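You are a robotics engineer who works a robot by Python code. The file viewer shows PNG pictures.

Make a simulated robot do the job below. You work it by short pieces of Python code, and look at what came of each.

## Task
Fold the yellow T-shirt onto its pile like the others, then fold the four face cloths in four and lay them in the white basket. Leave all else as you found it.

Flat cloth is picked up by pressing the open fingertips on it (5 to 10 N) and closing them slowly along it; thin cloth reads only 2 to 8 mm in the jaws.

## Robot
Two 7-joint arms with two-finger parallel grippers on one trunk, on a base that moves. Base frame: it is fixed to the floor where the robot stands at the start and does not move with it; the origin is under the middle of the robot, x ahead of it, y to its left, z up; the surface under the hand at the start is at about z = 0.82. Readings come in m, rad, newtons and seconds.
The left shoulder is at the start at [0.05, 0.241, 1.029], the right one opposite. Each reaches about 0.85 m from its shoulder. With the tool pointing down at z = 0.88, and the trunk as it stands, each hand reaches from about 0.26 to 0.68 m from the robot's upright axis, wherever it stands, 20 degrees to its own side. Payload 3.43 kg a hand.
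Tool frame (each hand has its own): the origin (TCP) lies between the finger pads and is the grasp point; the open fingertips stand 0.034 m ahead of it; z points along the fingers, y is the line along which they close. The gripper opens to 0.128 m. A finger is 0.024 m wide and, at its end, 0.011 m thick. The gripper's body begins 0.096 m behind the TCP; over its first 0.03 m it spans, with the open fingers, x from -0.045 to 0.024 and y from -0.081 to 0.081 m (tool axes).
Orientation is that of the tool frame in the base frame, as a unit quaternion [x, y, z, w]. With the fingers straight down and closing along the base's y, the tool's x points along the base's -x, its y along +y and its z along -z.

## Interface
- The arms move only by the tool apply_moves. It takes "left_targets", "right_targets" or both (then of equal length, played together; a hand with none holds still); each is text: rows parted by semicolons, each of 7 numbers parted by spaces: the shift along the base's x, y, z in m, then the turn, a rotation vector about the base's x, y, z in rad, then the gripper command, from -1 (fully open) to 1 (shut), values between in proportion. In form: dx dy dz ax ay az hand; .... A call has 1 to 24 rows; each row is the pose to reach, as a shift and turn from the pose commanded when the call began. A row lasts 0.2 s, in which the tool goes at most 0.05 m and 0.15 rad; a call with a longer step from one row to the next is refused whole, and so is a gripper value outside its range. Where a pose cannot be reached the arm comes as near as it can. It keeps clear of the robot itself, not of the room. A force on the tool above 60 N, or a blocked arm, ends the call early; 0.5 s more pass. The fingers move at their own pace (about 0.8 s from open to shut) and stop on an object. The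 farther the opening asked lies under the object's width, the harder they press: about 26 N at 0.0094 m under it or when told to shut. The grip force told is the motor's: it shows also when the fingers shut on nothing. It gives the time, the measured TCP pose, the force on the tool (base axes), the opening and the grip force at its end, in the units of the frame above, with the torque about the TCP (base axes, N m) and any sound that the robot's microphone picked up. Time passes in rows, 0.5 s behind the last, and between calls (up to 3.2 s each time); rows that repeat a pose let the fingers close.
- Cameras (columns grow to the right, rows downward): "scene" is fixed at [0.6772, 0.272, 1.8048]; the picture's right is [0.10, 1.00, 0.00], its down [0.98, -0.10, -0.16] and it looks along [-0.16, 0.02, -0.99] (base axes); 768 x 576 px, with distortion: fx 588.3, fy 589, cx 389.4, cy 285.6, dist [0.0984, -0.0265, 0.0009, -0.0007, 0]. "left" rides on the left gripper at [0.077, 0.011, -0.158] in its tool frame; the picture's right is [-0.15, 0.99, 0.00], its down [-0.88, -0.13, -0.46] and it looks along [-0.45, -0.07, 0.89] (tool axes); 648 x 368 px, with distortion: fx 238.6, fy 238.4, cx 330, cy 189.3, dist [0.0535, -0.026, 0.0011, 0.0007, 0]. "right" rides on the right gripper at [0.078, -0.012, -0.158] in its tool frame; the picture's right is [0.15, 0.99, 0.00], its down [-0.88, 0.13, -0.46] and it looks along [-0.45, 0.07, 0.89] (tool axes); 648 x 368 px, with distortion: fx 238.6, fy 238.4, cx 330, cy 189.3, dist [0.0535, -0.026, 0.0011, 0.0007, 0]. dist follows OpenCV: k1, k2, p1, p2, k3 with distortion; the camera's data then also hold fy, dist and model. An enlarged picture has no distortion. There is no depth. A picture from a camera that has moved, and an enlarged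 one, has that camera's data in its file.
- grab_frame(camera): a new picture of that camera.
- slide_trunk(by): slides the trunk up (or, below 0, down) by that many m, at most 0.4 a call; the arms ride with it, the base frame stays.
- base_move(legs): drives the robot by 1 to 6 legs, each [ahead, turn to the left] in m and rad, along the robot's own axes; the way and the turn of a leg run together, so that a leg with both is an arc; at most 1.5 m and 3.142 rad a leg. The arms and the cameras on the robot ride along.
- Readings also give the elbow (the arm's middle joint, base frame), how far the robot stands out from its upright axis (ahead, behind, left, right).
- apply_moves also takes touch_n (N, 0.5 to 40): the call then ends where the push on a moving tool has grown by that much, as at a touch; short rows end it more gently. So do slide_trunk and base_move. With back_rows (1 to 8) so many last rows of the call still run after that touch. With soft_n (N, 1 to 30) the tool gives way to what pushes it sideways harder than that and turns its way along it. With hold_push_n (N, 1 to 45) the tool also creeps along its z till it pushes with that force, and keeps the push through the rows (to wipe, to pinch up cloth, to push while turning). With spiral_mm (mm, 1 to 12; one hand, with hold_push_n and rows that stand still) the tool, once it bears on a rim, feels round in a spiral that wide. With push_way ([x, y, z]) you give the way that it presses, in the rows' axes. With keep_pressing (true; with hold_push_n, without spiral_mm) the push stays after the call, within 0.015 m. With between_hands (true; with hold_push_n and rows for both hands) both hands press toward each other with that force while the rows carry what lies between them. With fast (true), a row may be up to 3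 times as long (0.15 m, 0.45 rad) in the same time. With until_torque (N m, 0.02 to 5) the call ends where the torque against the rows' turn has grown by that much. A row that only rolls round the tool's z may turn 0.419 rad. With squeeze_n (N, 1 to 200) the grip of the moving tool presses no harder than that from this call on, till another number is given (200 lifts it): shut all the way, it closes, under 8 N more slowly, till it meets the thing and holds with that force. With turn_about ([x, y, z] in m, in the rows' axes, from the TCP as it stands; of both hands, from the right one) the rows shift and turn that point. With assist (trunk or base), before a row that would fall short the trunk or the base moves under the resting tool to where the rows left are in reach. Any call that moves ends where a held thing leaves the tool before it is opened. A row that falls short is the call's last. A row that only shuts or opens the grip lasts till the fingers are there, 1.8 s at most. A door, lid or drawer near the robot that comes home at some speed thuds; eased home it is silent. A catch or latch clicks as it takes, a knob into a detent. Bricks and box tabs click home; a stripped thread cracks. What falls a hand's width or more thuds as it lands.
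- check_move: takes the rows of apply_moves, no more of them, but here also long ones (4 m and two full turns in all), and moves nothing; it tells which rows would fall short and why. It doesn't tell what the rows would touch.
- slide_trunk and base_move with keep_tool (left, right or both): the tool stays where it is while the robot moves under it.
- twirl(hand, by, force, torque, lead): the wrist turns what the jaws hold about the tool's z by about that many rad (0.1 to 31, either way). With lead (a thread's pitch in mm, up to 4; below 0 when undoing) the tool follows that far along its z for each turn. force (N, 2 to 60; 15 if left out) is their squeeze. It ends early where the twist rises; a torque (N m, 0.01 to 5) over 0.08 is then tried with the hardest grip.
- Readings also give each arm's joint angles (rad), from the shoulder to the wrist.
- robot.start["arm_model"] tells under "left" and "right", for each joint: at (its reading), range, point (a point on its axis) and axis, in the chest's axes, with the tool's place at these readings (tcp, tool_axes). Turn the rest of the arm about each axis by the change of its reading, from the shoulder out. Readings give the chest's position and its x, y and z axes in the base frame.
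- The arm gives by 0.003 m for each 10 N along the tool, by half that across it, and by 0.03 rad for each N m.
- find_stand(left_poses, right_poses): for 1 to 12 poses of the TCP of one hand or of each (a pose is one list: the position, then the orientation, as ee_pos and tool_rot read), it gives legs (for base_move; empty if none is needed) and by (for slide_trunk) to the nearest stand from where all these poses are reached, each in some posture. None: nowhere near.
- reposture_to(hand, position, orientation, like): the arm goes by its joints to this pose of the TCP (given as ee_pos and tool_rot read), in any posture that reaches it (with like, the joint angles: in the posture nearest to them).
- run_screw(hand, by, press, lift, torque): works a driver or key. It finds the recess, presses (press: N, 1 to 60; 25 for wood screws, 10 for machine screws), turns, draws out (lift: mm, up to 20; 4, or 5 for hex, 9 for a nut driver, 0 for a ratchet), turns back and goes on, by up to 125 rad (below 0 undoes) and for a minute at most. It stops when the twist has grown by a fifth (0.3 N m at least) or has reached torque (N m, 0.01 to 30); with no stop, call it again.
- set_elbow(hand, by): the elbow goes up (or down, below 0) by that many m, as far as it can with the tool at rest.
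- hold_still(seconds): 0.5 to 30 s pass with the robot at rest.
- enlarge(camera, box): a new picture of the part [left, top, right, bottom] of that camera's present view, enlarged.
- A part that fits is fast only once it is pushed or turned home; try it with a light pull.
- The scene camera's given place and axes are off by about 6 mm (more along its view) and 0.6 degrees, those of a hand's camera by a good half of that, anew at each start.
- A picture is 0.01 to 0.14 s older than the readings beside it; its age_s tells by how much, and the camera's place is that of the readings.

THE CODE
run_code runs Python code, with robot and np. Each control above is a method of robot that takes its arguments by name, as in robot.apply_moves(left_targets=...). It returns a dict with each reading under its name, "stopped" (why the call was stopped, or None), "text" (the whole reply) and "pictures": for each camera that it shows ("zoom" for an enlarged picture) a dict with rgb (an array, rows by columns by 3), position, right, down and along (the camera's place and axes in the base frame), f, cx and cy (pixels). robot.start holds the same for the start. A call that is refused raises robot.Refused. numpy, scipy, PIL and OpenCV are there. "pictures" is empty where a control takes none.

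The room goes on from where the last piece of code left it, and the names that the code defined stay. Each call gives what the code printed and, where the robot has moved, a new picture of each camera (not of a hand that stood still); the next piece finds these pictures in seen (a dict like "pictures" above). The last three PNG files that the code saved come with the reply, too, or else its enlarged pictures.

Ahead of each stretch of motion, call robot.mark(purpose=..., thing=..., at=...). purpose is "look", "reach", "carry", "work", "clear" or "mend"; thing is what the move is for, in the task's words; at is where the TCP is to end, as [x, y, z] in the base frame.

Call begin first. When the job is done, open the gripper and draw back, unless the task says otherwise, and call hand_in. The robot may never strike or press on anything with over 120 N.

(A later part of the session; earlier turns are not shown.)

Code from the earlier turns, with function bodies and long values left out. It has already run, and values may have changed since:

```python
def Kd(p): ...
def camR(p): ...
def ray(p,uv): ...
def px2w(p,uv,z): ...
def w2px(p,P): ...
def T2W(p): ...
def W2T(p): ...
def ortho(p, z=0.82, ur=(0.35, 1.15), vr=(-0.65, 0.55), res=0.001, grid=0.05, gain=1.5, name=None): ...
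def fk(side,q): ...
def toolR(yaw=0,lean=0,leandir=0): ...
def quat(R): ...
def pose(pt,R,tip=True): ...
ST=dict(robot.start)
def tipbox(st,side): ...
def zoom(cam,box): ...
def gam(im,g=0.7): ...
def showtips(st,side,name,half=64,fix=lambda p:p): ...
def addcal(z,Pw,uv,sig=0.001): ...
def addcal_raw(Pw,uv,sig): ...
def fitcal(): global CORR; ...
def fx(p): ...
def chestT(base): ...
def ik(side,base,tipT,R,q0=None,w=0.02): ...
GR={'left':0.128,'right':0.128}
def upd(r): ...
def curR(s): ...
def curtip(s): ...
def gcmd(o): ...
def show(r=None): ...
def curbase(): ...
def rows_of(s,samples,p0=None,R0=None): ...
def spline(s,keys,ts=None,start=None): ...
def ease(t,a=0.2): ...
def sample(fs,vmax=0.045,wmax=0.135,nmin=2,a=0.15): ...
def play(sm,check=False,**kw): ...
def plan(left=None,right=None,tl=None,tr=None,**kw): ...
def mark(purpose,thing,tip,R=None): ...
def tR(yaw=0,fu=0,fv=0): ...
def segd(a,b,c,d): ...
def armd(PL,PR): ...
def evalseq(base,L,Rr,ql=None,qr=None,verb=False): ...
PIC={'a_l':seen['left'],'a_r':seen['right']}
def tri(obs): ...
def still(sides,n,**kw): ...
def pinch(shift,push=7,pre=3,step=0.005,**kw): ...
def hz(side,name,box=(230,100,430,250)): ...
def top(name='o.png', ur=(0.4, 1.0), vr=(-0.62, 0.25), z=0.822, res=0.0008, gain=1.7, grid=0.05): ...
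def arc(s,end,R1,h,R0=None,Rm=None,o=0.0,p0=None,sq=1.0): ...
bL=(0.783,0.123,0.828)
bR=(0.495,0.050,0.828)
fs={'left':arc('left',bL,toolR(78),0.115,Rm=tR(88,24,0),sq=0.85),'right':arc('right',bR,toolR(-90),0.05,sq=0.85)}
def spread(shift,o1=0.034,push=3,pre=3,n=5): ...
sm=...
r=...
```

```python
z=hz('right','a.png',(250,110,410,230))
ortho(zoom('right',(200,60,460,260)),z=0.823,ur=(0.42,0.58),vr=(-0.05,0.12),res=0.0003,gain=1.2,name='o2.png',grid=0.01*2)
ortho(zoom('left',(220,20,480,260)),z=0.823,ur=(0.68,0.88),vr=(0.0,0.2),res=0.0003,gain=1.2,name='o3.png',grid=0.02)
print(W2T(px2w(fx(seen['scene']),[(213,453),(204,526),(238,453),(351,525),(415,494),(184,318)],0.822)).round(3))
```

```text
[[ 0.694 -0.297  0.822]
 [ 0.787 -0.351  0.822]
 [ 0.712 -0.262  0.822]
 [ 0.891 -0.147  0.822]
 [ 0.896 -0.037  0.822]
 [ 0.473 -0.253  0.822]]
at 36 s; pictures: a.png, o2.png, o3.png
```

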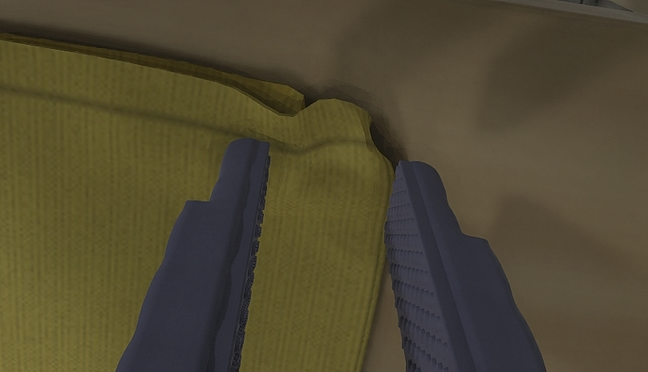

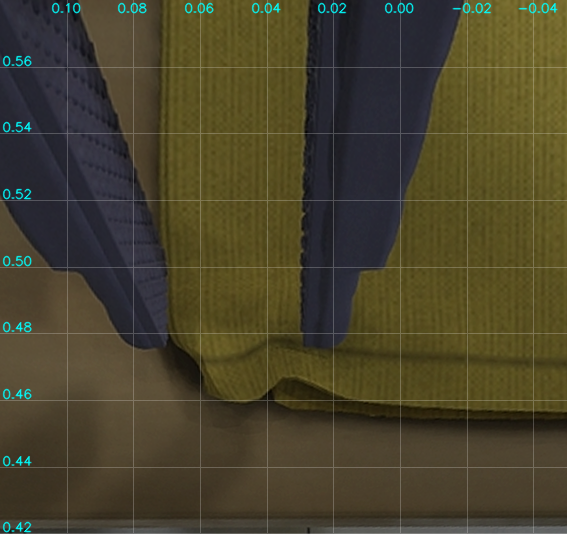

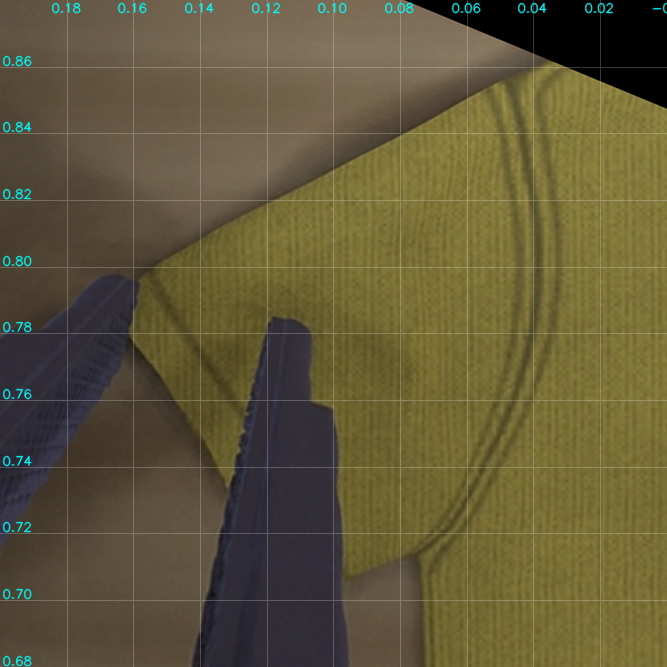

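```python
def pinch(shift,push=7,pre=3,step=0.005,post=2,**kw):
    n=int(max(np.ceil((GR[s]-0.010)/step-1e-6) for s in shift)); T={}
    for s,d in shift.items():
        d=T2W(d); o0=GR[s]; rows=[]
        os_=[o0]*pre+list(np.linspace(o0,0.010,n+1)[1:])+[0]*(1+post)
        for o in os_:
            f=min(1,(o0-o)/(o0-0.005)); rows.append('%.5f %.5f %.5f 0 0 0 %.4f'%(*(d*f),gcmd(o)))
        T[s+'_targets']='; '.join(rows)
    r=upd(robot.apply_moves(**T,hold_push_n=push,**kw))
    for s in shift: GR[s]=0
    return r
gL=np.array([0.783,0.139,0.823]); gR=np.array([0.492,0.049,0.823])
sm=plan(left=[(gL+[0,0,0.012],toolR(166),0.03),(gL,toolR(166),0.03)],right=[(gR+[0,0,0.012],toolR(0),0.03),(gR,toolR(0),0.03)],vmax=0.012,nmin=4)
mark('reach','yellow T-shirt',gL)
r=play(sm); show(r)
mark('work','yellow T-shirt',gL+[-0.003,-0.012,0])
r=pinch({'left':[-0.003,-0.012,0],'right':[0,-0.012,0]},pre=4); show(r)
hz('left','a.png'); hz('right','b.png')
```

```text
left tip [0.7819 0.1402 0.8235] z [ 0.    0.01 -1.  ] x [ 0.97 -0.24  0.  ] F [0.3, 0.0, 3.4] open 0.0299 grip 0.0 elb [0.51 0.27 1.08] q [ 1.76  0.49 -1.74  1.01 -1.39  1.6   0.26]
right tip [0.4926 0.0503 0.8236] z [-0. -0. -1.] x [-1. -0.  0.] F [-0.5, 0.1, 0.2] open 0.0305 grip 0.0 elb [ 0.51 -0.25  1.12] q [ 1.88 -0.25 -1.63  1.47 -1.26  1.47 -1.45]
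base [ 0.18  -0.103  1.03 ] head -0.2 out [0.696, 0.28, 0.436, 0.303] t 37.6
  | left joints allow a turn about the tool's z of: [3.142, -2.793]
  | right joints allow a turn about the tool's z of: [1.571, -1.571]
left tip [0.7788 0.1283 0.8235] z [ 0.    0.01 -1.  ] x [ 0.97 -0.24  0.  ] F [0.3, 1.5, 6.6] open 0.0035 grip 8.2 elb [0.51 0.26 1.08] q [ 1.76  0.48 -1.74  1.03 -1.4   1.6   0.29]
right tip [0.4898 0.0387 0.8224] z [ 0.01  0.   -1.  ] x [-1.   -0.   -0.01] F [-0.5, 1.3, 6.4] open 0.0048 grip 8.2 elb [ 0.51 -0.26  1.12] q [ 1.88 -0.22 -1.63  1.53 -1.27  1.46 -1.42]
base [ 0.179 -0.103  1.03 ] head -0.2 out [0.694, 0.28, 0.433, 0.301] t 40.0
  | left_mean force: [-0.25, 1.96, 7.09]
  | right_mean force: [-0.52, 2.03, 7.05]
  | left joints allow a turn about the tool's z of: [3.316, -2.793]
  | right joints allow a turn about the tool's z of: [2.443, -1.571]
at 40 s; pictures: scene, right, left, a.png, b.png
```

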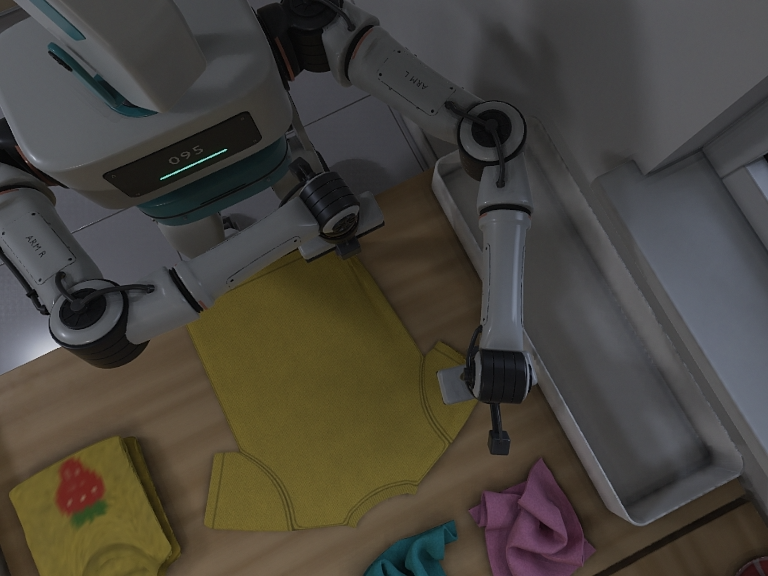

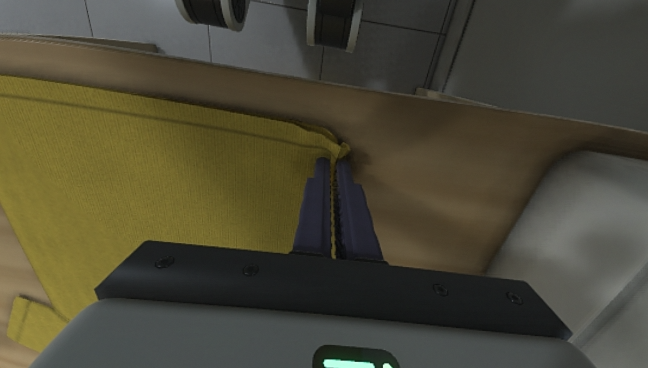

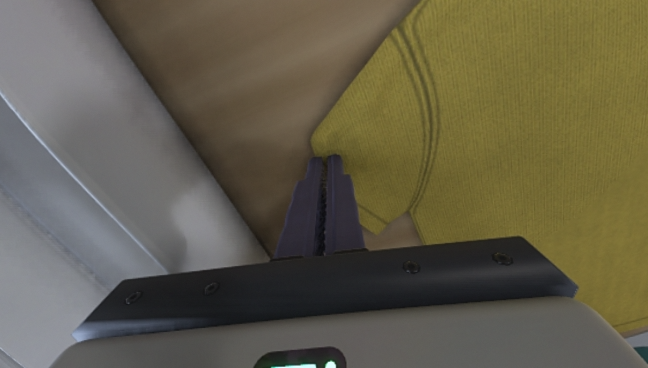

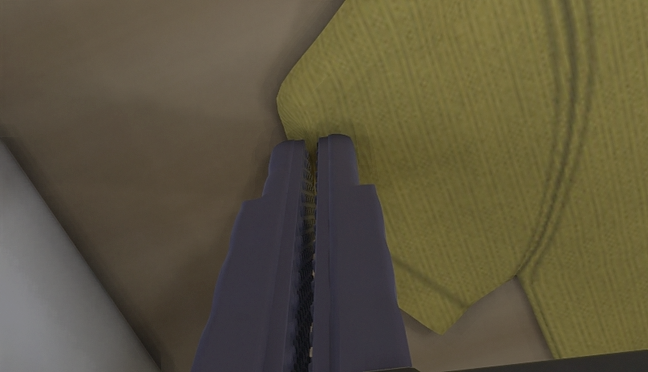

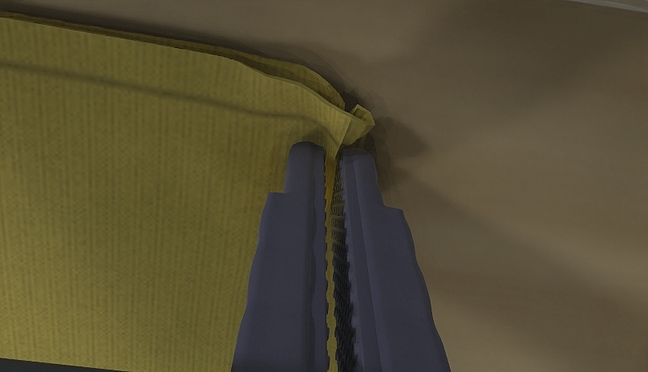

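```python
eL=(0.781,-0.118,0.842); eR=(0.489,-0.040,0.838)
fs={'left':arc('left',eL,tR(186,35,28),0.10,Rm=tR(176,24,5),sq=0.85),'right':arc('right',eR,tR(0,0,38),0.028,sq=0.85)}
sm=sample(fs,vmax=0.027,nmin=14)
if play(sm,check=True):
    mark('work','yellow T-shirt',eL)
    r=play(sm); show(r)
    top('o.png',ur=(0.42,0.93),vr=(-0.38,0.1),res=0.0005)
    hz('left','a.png',(230,90,450,250)); hz('right','b.png',(240,100,460,260))
```

```text
check 17 rows: every row is in reach
left tip [ 0.7814 -0.1196  0.8375] z [ 0.53  0.39 -0.75] x [ 0.83 -0.03  0.56] F [-0.5, -0.3, 0.8] open 0.0033 grip 8.2 elb [0.52 0.05 1.1 ] q [ 1.83 -0.24 -1.92  1.07 -1.83  1.59  1.39]
right tip [ 0.4895 -0.042   0.8356] z [-0.    0.61 -0.79] x [-1. -0.  0.] F [-0.1, -0.5, 0.5] open 0.0044 grip 7.3 elb [ 0.49 -0.51  1.04] q [ 1.61  0.61 -1.53  2.26 -1.57  0.94 -1.48]
base [ 0.179 -0.103  1.031] head -0.2 out [0.612, 0.28, 0.302, 0.461] t 43.8
  | left joints allow a turn about the tool's z of: [4.363, -1.571]
  | right joints allow a turn about the tool's z of: [6.283, -1.396]
at 44 s; pictures: scene, right, left, o.png, a.png, b.png
```

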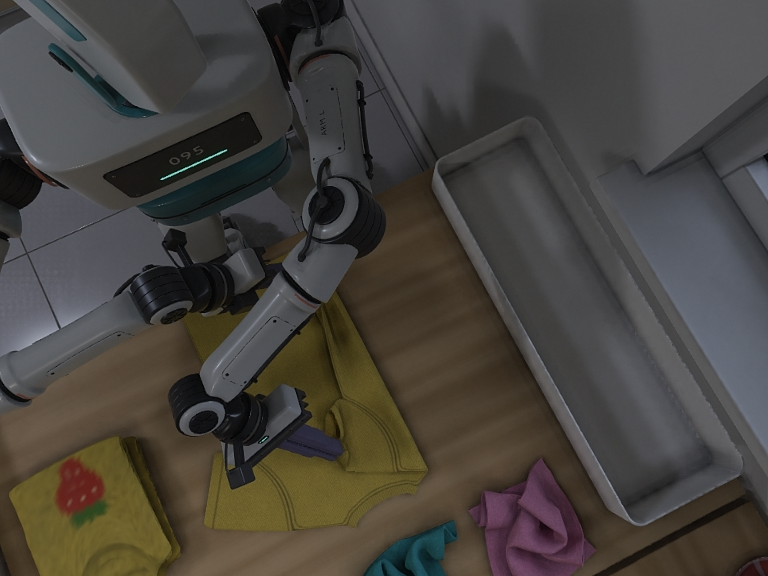

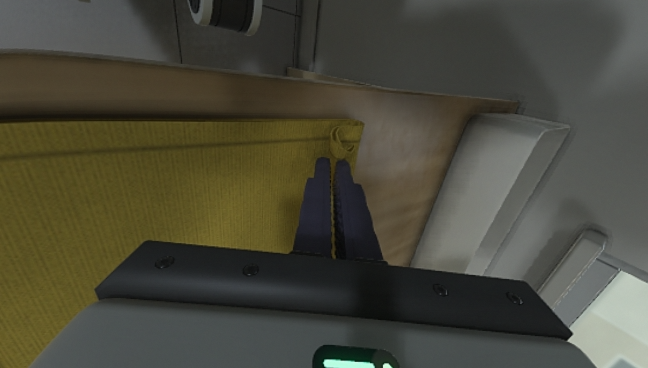

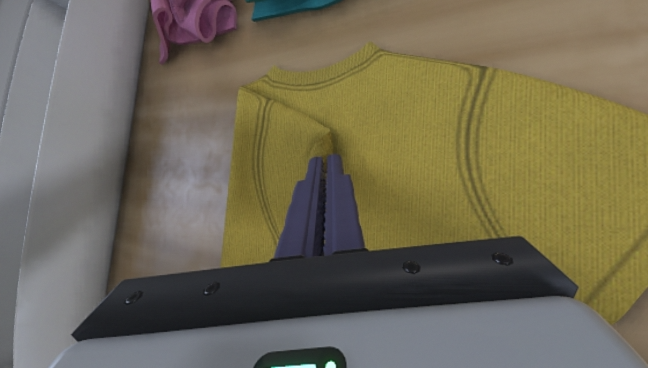

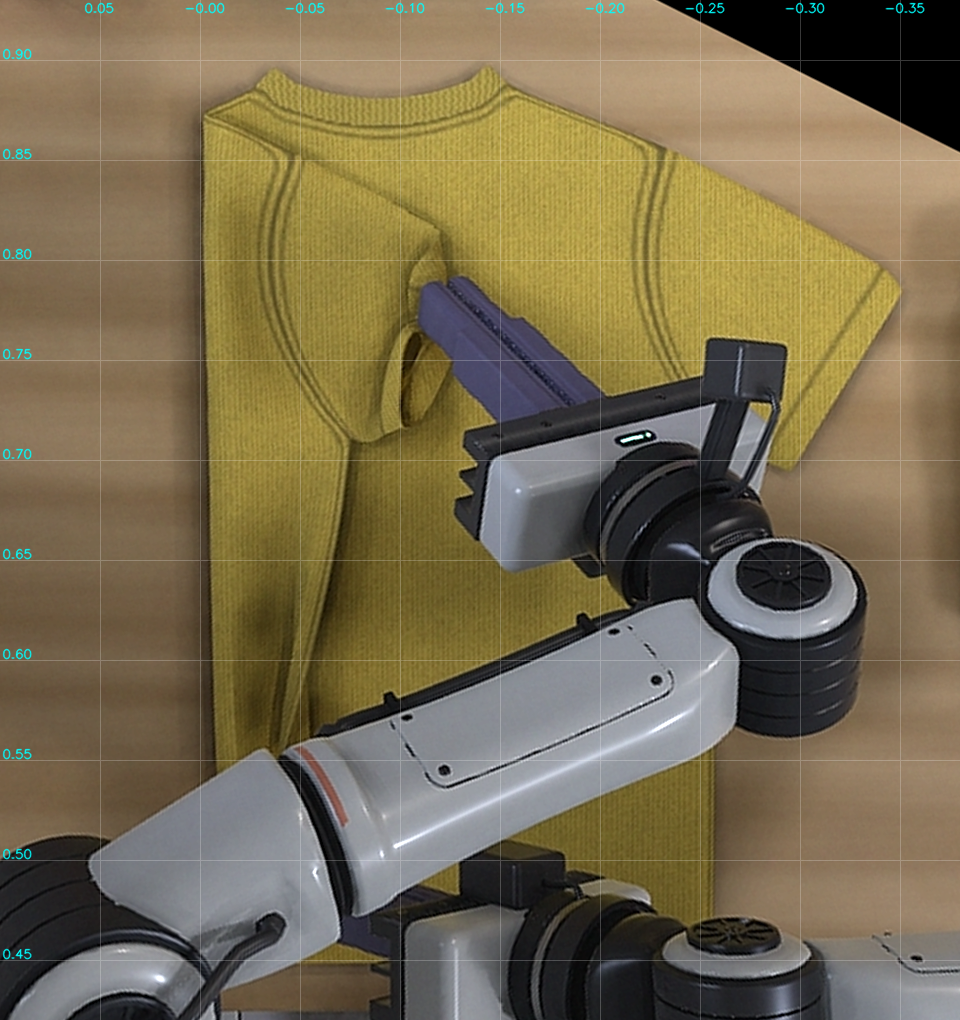

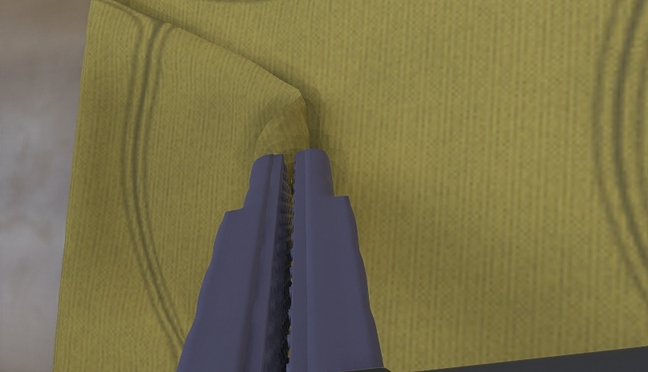

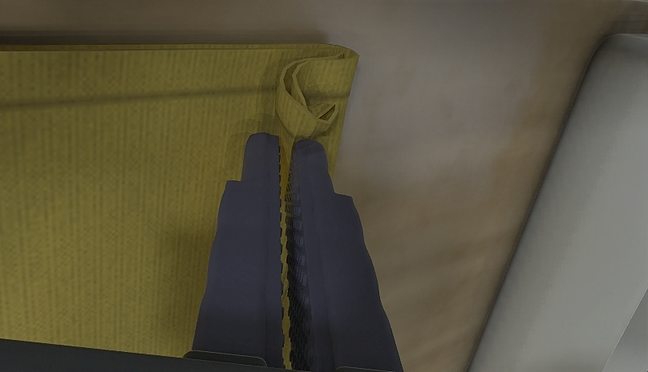

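```python
l=curtip('left'); rr=curtip('right')
sm=plan(left=[(l+[0,-0.002,0.002],tR(184,35,20),0.02),(l+[0,-0.004,0.001],tR(184,35,14),0.02),(l+[0,-0.05,0.0],tR(184,35,5),0.02),(l+[-0.01,-0.065,0.04],tR(182,32,0),0.02)],
        right=[(rr+[0,-0.002,0.002],tR(0,0,28),0.02),(rr+[0,-0.004,0.0],tR(0,0,20),0.02),(rr+[0,-0.05,-0.002],tR(0,0,15),0.02),(rr+[0.01,-0.085,0.04],tR(0,0,15),0.02)],
        tl=[0.1,0.35,0.75,1],tr=[0.1,0.35,0.75,1],nmin=12,a=0.05)
if play(sm,check=True):
    mark('clear','yellow T-shirt',l+[-0.01,-0.065,0.04])
    r=play(sm); show(r)
    top('o.png',ur=(0.42,0.93),vr=(-0.38,0.1),res=0.0005)
    hz('left','a.png',(200,60,450,250)); hz('right','b.png',(280,90,500,260))
```

```text
check 12 rows: every row is in reach
left tip [ 0.7723 -0.1837  0.8763] z [ 0.53  0.   -0.85] x [0.85 0.03 0.53] F [0.0, 0.6, -0.1] open 0.0204 grip 0.2 elb [0.53 0.1  1.12] q [ 1.88 -0.06 -1.74  1.26 -1.76  1.35  1.4 ]
right tip [ 0.4999 -0.1258  0.8753] z [-0.01  0.26 -0.97] x [-1.    0.    0.01] F [-0.5, 1.0, 0.8] open 0.0194 grip 0.1 elb [ 0.49 -0.49  1.11] q [ 1.87  0.57 -1.49  2.15 -1.23  1.37 -1.55]
base [ 0.179 -0.102  1.03 ] head -0.2 out [0.602, 0.28, 0.295, 0.451] t 46.6
  | left joints allow a turn about the tool's z of: [4.363, -1.571]
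  | right joints allow a turn about the tool's z of: [2.269, -1.396]
at 47 s; pictures: scene, right, left, o.png, a.png, b.png
```

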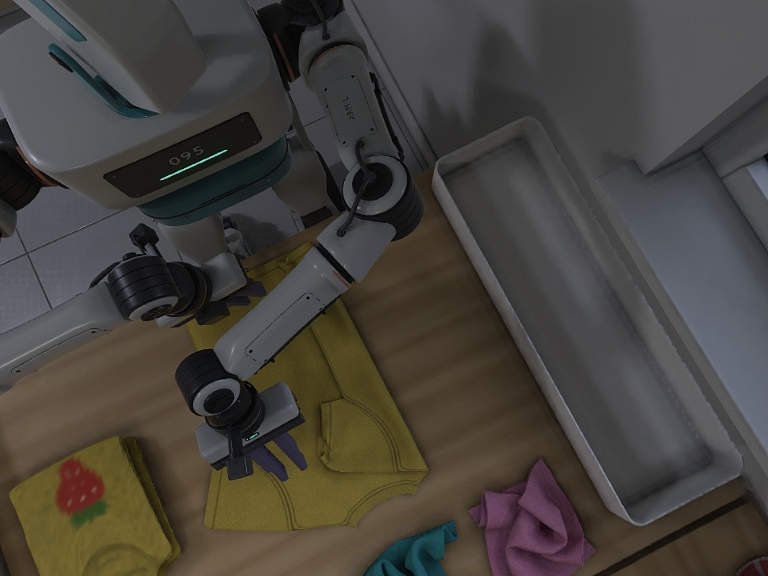

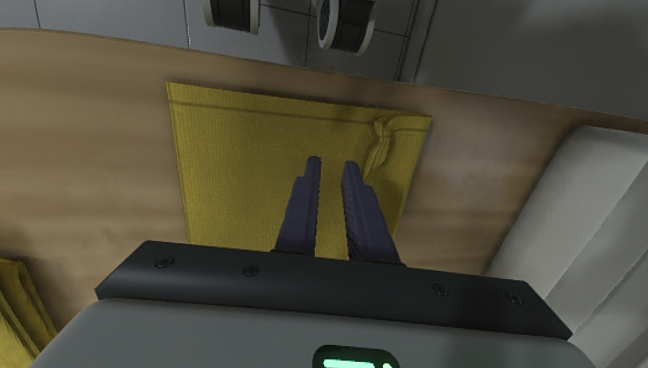

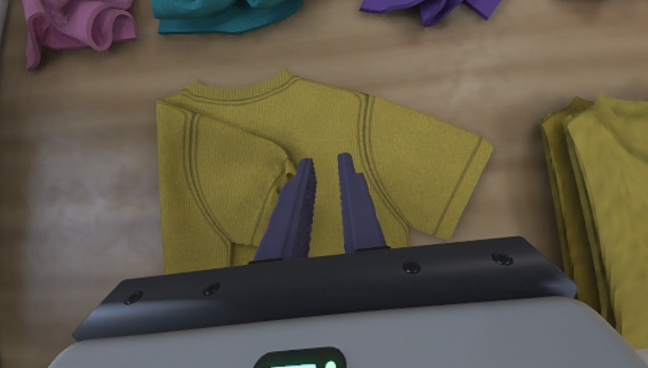

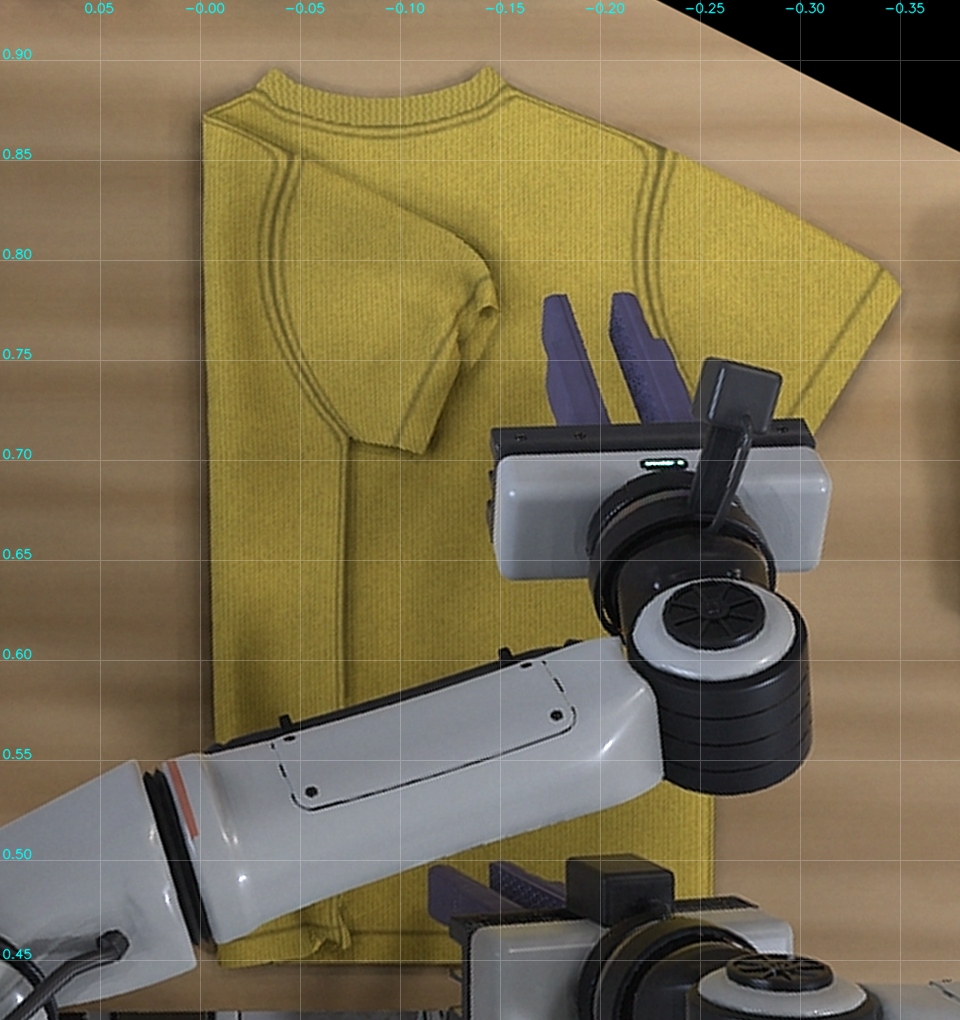

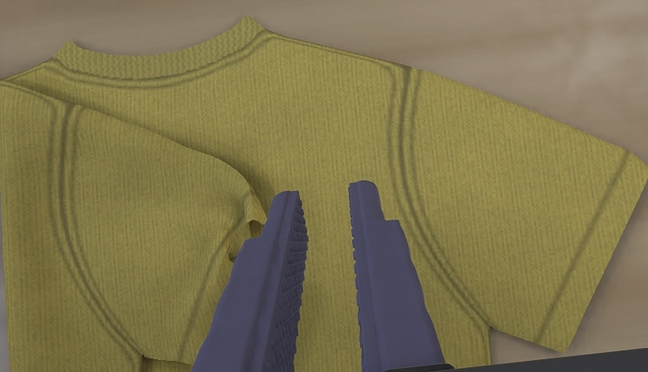

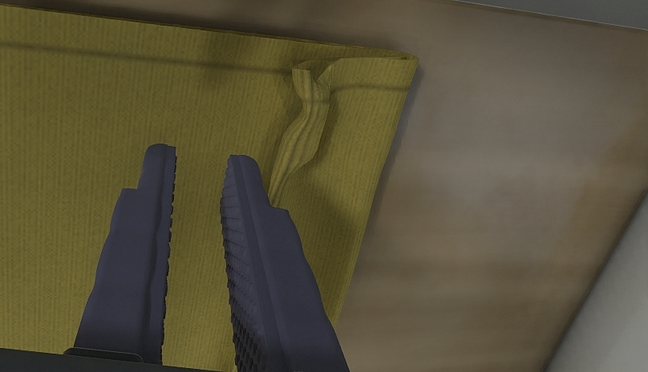

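```python
gR=np.array([0.781,-0.3215,0.823]); gL=np.array([0.468,-0.235,0.823])
base=curbase()
L=[(gL,toolR(180)),((0.468,-0.17,0.86),tR(180,0,-19)),((0.468,-0.12,0.838),tR(180,0,-38))]
Rr=[(gR,toolR(12)),((0.78,-0.17,0.93),tR(4,24,-5)),((0.78,-0.033,0.845),tR(-6,35,-28))]
print(evalseq(base,L,Rr,ST['left_joint angles'],ST['right_joint angles'],True))
sm=plan(left=[((0.69,-0.13,0.90),tR(180,20,0),0.03),((0.53,-0.17,0.89),tR(180,5,0),0.03),(gL+[0,0,0.03],toolR(180),0.03)],
        right=[((0.54,-0.31,0.91),tR(4,0,8),0.03),((0.70,-0.36,0.91),tR(8,0,3),0.03),(gR+[0,0,0.03],toolR(12),0.03)],tl=[0.35,0.72,1],tr=[0.35,0.72,1])
play(sm,check=True)
```

```text
[0.    0.    0.191 0.061 1.631 0.985] [ 1.84 -0.19 -1.58  1.63 -1.31  1.5   1.81] [ 1.74  0.44 -1.7   0.99 -1.41  1.61 -2.81]
[0.    0.    0.214 0.212 2.111 1.33 ] [ 1.77  0.31 -1.44  2.11 -1.4   1.31  1.84] [ 1.95  0.25 -1.66  1.33 -1.63  1.54 -2.15]
[0.    0.008 0.135 0.345 2.409 0.836] [ 1.53  0.8  -1.44  2.41 -1.55  1.    1.62] [ 1.62 -0.38 -1.58  0.84 -2.22  1.74 -1.9 ]
errL 0.000 errR 0.008 dist 0.135 elbV 0.35 q4L 1.63 q4R 0.84
check 17 rows: every row is in reach
at 47 s; pictures: scene
```

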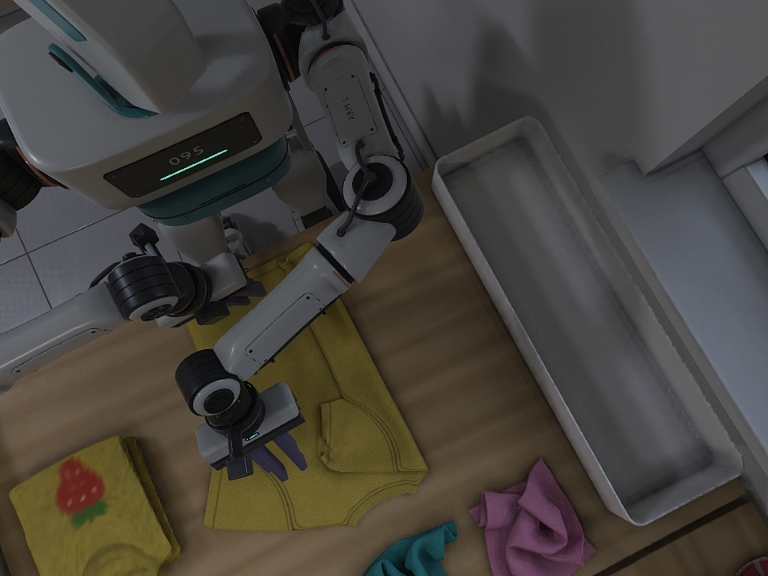

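```python
def chk(left=None,right=None):
    kw={}
    if left: kw['left_targets']=rows_of('left',left)
    if right: kw['right_targets']=rows_of('right',right)
    t=robot.check_move(**kw)['text']; print(t); return t.startswith('every row')
ok=chk([sm['left'][i] for i in (3,6,9,12,16)]+[(gL,toolR(180),0.03),((0.468,-0.17,0.86),tR(180,0,-19),0),((0.468,-0.12,0.838),tR(180,0,-35),0)],
    [sm['right'][i] for i in (3,6,9,12,16)]+[(gR,toolR(12),0.03),((0.78,-0.17,0.93),tR(4,24,-3),0),((0.78,-0.033,0.845),tR(-4,35,-16),0)])
if ok:
    mark('reach','yellow T-shirt',gR)
    r=play(sm); show(r)
    ortho(zoom('left',(200,60,460,260)),z=0.823,ur=(0.42,0.58),vr=(-0.32,-0.15),res=0.0003,gain=1.2,name='o2.png',grid=0.02)
    ortho(zoom('right',(200,40,460,260)),z=0.823,ur=(0.68,0.88),vr=(-0.4,-0.2),res=0.0003,gain=1.2,name='o3.png',grid=0.02)
```

```text
every row is in reach
left tip [ 0.4665 -0.2341  0.8544] z [ 0.01 -0.   -1.  ] x [1.   0.   0.01] F [-0.2, -0.2, 0.4] open 0.0301 grip 0.1 elb [0.51 0.06 1.13] q [ 1.92 -0.18 -1.54  1.62 -1.24  1.52  1.8 ]
right tip [ 0.7822 -0.3216  0.8514] z [ 0. -0. -1.] x [-0.98 -0.21 -0.  ] F [-0.5, 0.8, -0.8] open 0.0297 grip 0.0 elb [ 0.52 -0.45  1.08] q [ 1.75  0.43 -1.59  0.96 -1.47  1.7  -2.82]
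base [ 0.182 -0.104  1.029] head -0.2 out [0.649, 0.28, 0.3, 0.412] t 50.4
  | left joints allow a turn about the tool's z of: [4.712, -1.396]
  | right joints allow a turn about the tool's z of: [5.76, -0.175]
at 50 s; pictures: scene, right, left, o2.png, o3.png
```

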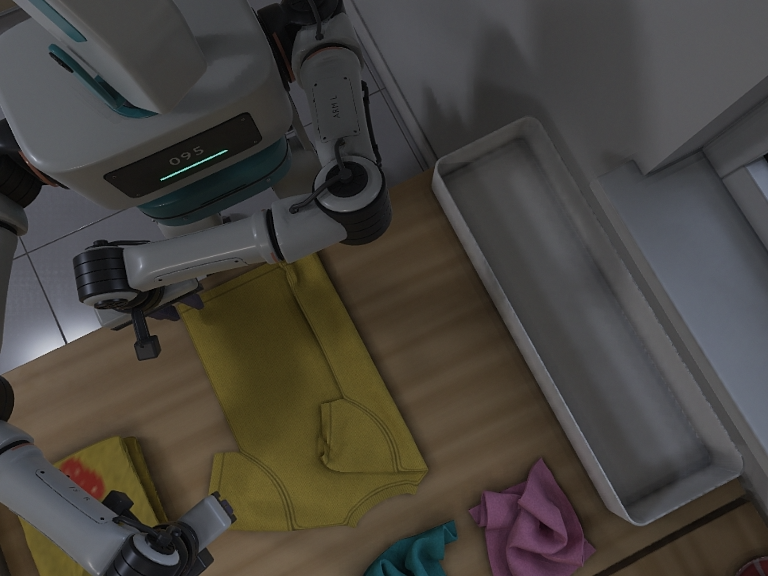

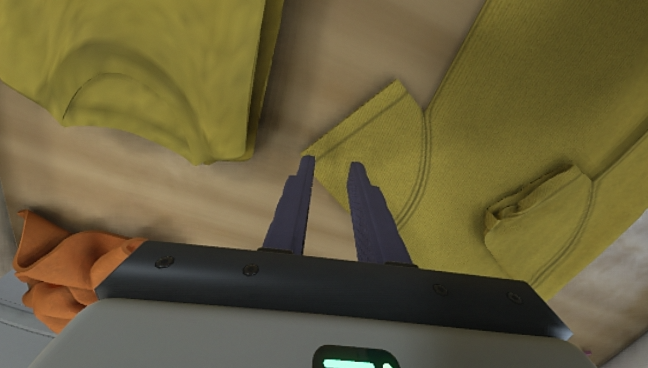

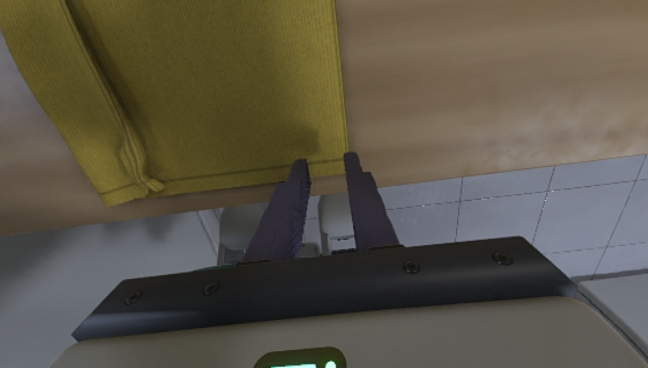

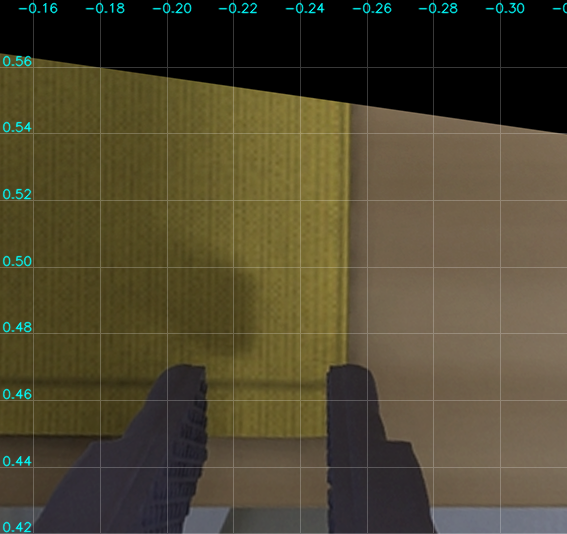

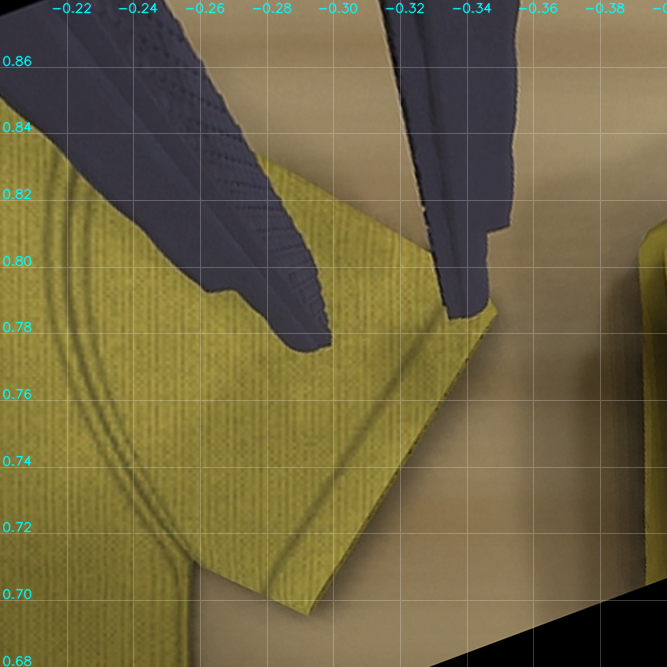

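```python
PIC['d_r']=seen['right']
gR=np.array([0.781,-0.3205,0.823]); gL=np.array([0.468,-0.2335,0.823])
sm=plan(left=[(gL,toolR(180),0.03)],right=[(gR,toolR(12),0.03)],vmax=0.012,nmin=3)
r=play(sm)
mark('work','yellow T-shirt',gR+[-0.003,0.012,0])
r=pinch({'left':[0,0.012,0],'right':[-0.003,0.012,0]},pre=4); show(r)
if min(ST['left_opening'],ST['right_opening'])>0.002:
    eR=(0.780,-0.034,0.848); eL=(0.467,-0.120,0.838)
    fs={'right':arc('right',eR,tR(-4,35,-16),0.10,Rm=tR(4,24,-3),sq=0.85),'left':arc('left',eL,tR(180,0,-35),0.028,sq=0.85)}
    sm=sample(fs,vmax=0.027,nmin=14)
    if play(sm,check=True):
        mark('work','yellow T-shirt',eR)
        r=play(sm); show(r)
        top('o.png',ur=(0.42,0.93),vr=(-0.38,0.1),res=0.0005)
        hz('left','a.png',(230,90,450,250)); hz('right','b.png',(240,100,460,260))
```

```text
left tip [ 0.467  -0.2222  0.8217] z [-0.01 -0.   -1.  ] x [ 1.    0.   -0.01] F [0.2, -1.2, 6.7] open 0.0041 grip 26.2 elb [0.52 0.08 1.12] q [ 1.87 -0.14 -1.6   1.69 -1.28  1.46  1.81]
right tip [ 0.7786 -0.31    0.8228] z [ 0.01 -0.   -1.  ] x [-0.98 -0.21 -0.01] F [1.3, -1.7, 7.0] open 0.0021 grip 6.0 elb [ 0.52 -0.46  1.07] q [ 1.7   0.43 -1.6   1.02 -1.49  1.65 -2.77]
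base [ 0.18  -0.102  1.028] head -0.2 out [0.645, 0.28, 0.298, 0.415] t 54.0
  | left_mean force: [0.98, -1.28, 6.6]
  | right_mean force: [0.6, -1.66, 7.18]
  | left joints allow a turn about the tool's z of: [4.712, -1.222]
  | right joints allow a turn about the tool's z of: [5.76, -0.175]
check 19 rows: every row is in reach
left tip [ 0.4671 -0.1189  0.8344] z [ 0.   -0.57 -0.82] x [1. 0. 0.] F [-0.6, 0.1, 0.2] open 0.004 grip 26.3 elb [0.47 0.33 1.04] q [ 1.6   0.76 -1.49  2.4  -1.53  1.02  1.66]
right tip [ 0.7812 -0.033   0.8411] z [ 0.55 -0.23 -0.8 ] x [-0.82  0.   -0.57] F [-0.4, -0.3, 0.9] open 0.0021 grip 6.4 elb [ 0.52 -0.25  1.09] q [ 1.78 -0.25 -1.78  1.05 -1.9   1.52 -1.76]
base [ 0.18  -0.104  1.03 ] head -0.2 out [0.61, 0.28, 0.5, 0.303] t 58.3
  | left joints allow a turn about the tool's z of: [4.538, -1.222]
  | right joints allow a turn about the tool's z of: [5.061, -1.222]
at 58 s; pictures: scene, right, left, o.png, a.png, b.png
```

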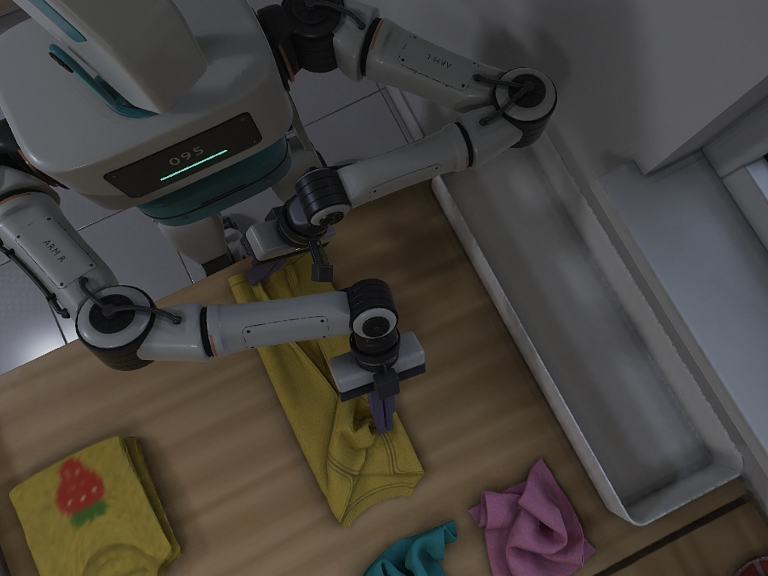

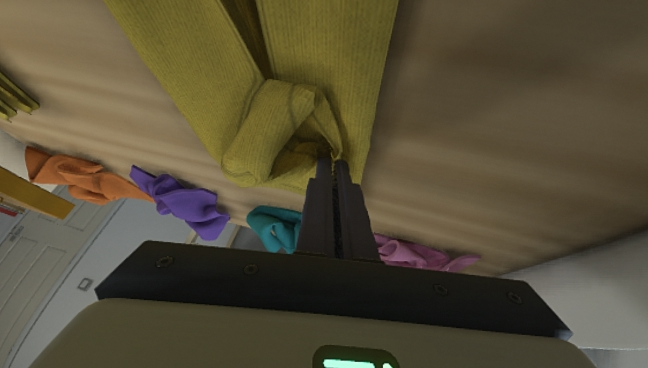

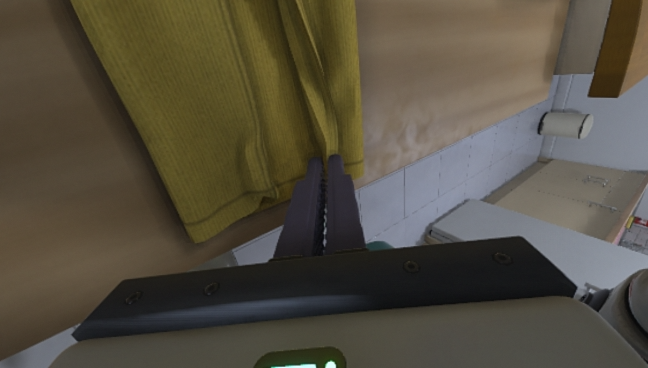

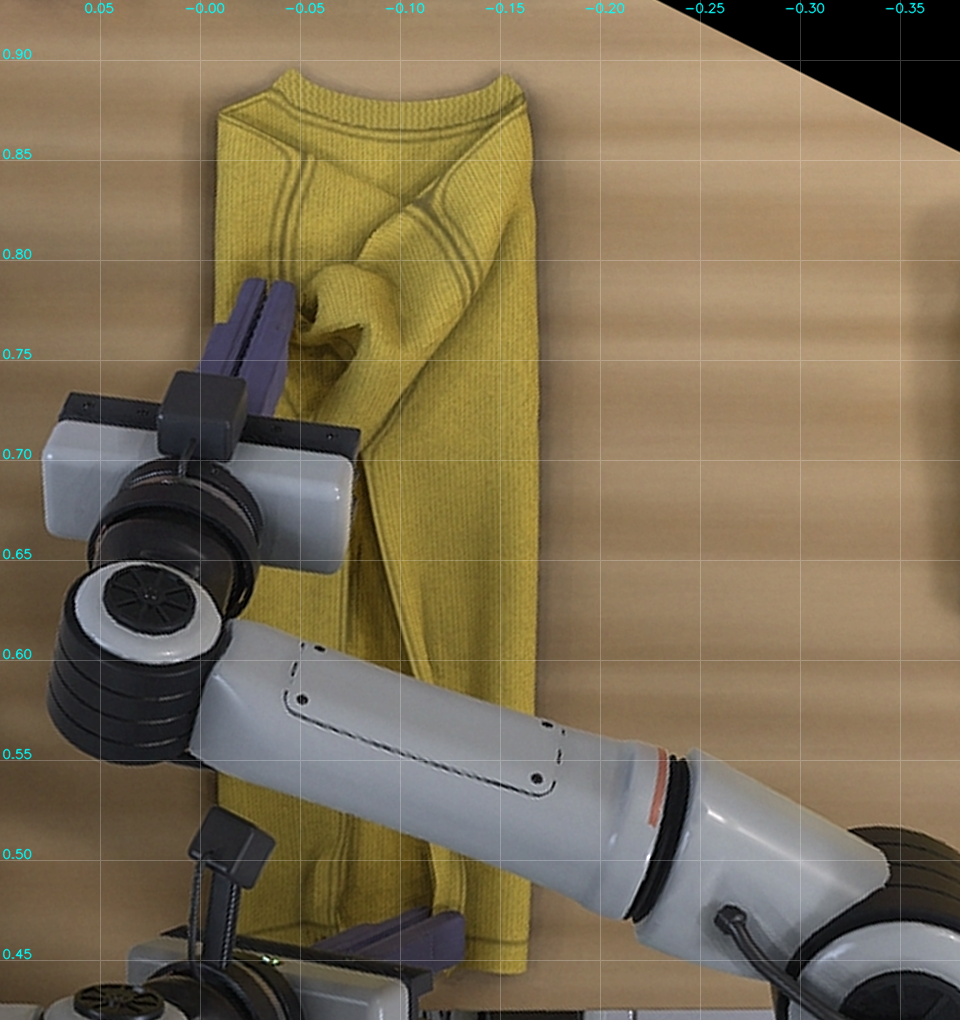

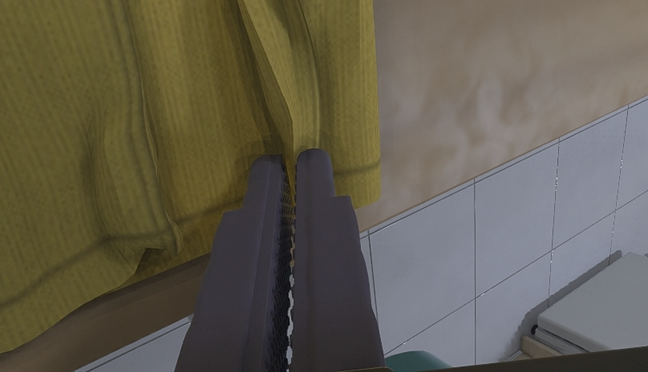

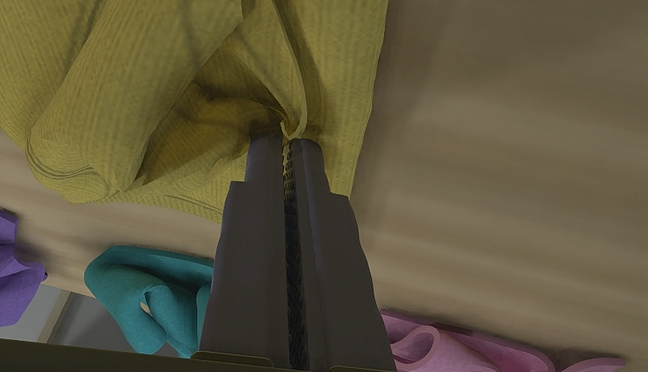

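```python
PIC['e_r']=seen['right']
top('o.png',ur=(0.66,0.91),vr=(-0.2,0.03),res=0.00025,gain=1.9)
hz('right','b.png',(190,40,410,210))
```

```text
at 58 s; pictures: o.png, b.png
```

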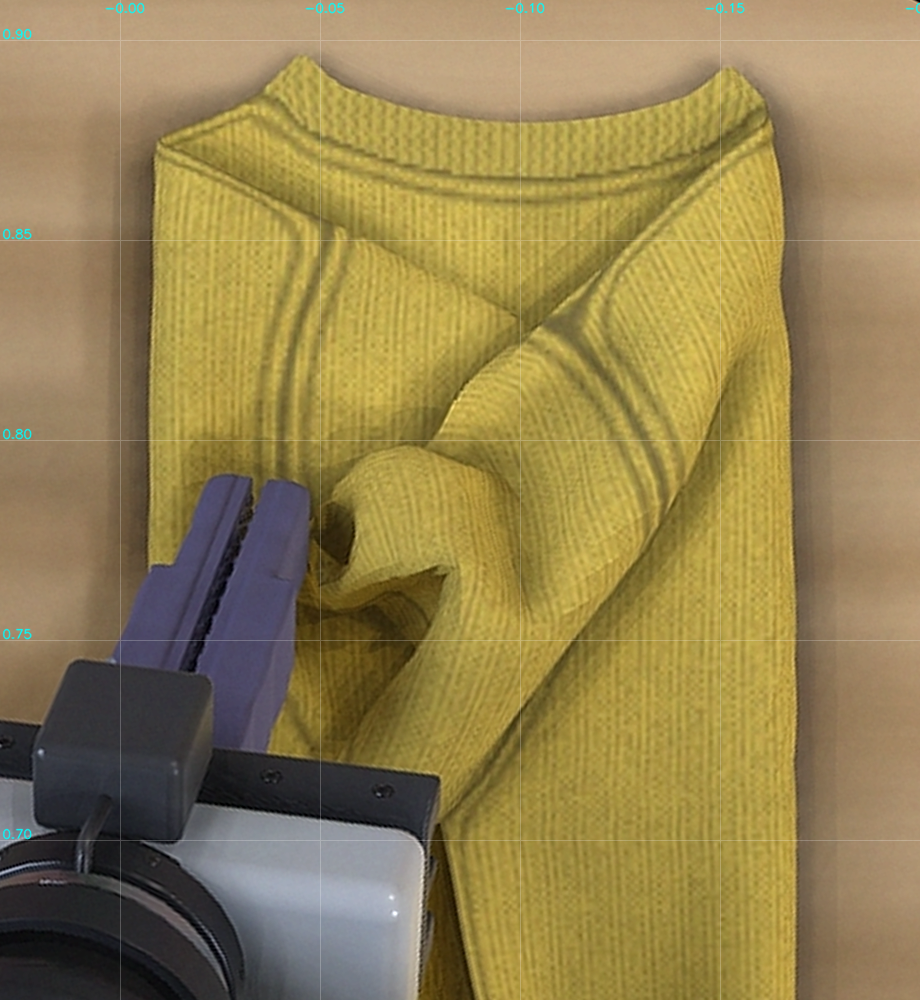

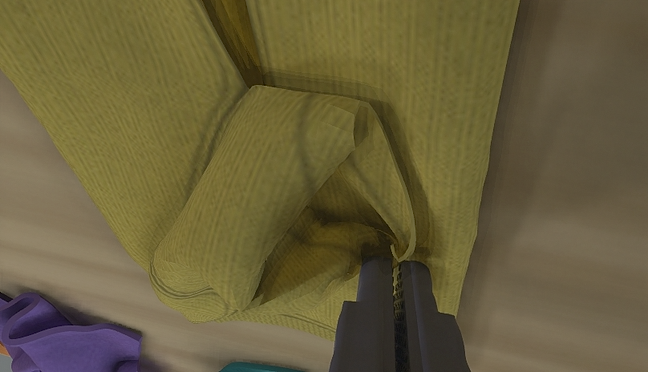

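```python
bR=(0.780,-0.322,0.828); bL=(0.467,-0.227,0.827)
fs={'right':arc('right',bR,toolR(12),0.115,Rm=tR(4,24,-3),sq=0.85),'left':arc('left',bL,toolR(180),0.035,sq=0.85)}
sm=sample(fs,vmax=0.035,nmin=12)
if play(sm,check=True):
    mark('mend','yellow T-shirt',bR)
    r=play(sm); show(r)
    top('o.png',ur=(0.42,0.93),vr=(-0.38,0.1),res=0.0005)
    hz('right','b.png',(240,60,460,230))
```

```text
check 15 rows: every row is in reach
left tip [ 0.4672 -0.2287  0.827 ] z [ 0. -0. -1.] x [1. 0. 0.] F [-0.1, 0.6, 0.5] open 0.0041 grip 25.7 elb [0.52 0.07 1.12] q [ 1.87 -0.16 -1.59  1.66 -1.28  1.48  1.81]
right tip [ 0.779  -0.3203  0.8278] z [ 0.  0. -1.] x [-0.98 -0.2   0.  ] F [-0.6, -0.5, -0.4] open 0.002 grip 5.6 elb [ 0.52 -0.46  1.07] q [ 1.7   0.45 -1.58  1.   -1.5   1.67 -2.79]
base [ 0.18  -0.104  1.03 ] head -0.2 out [0.646, 0.28, 0.299, 0.419] t 61.9
  | left joints allow a turn about the tool's z of: [4.712, -1.222]
  | right joints allow a turn about the tool's z of: [5.76, -0.175]
at 62 s; pictures: scene, right, left, o.png, b.png
```

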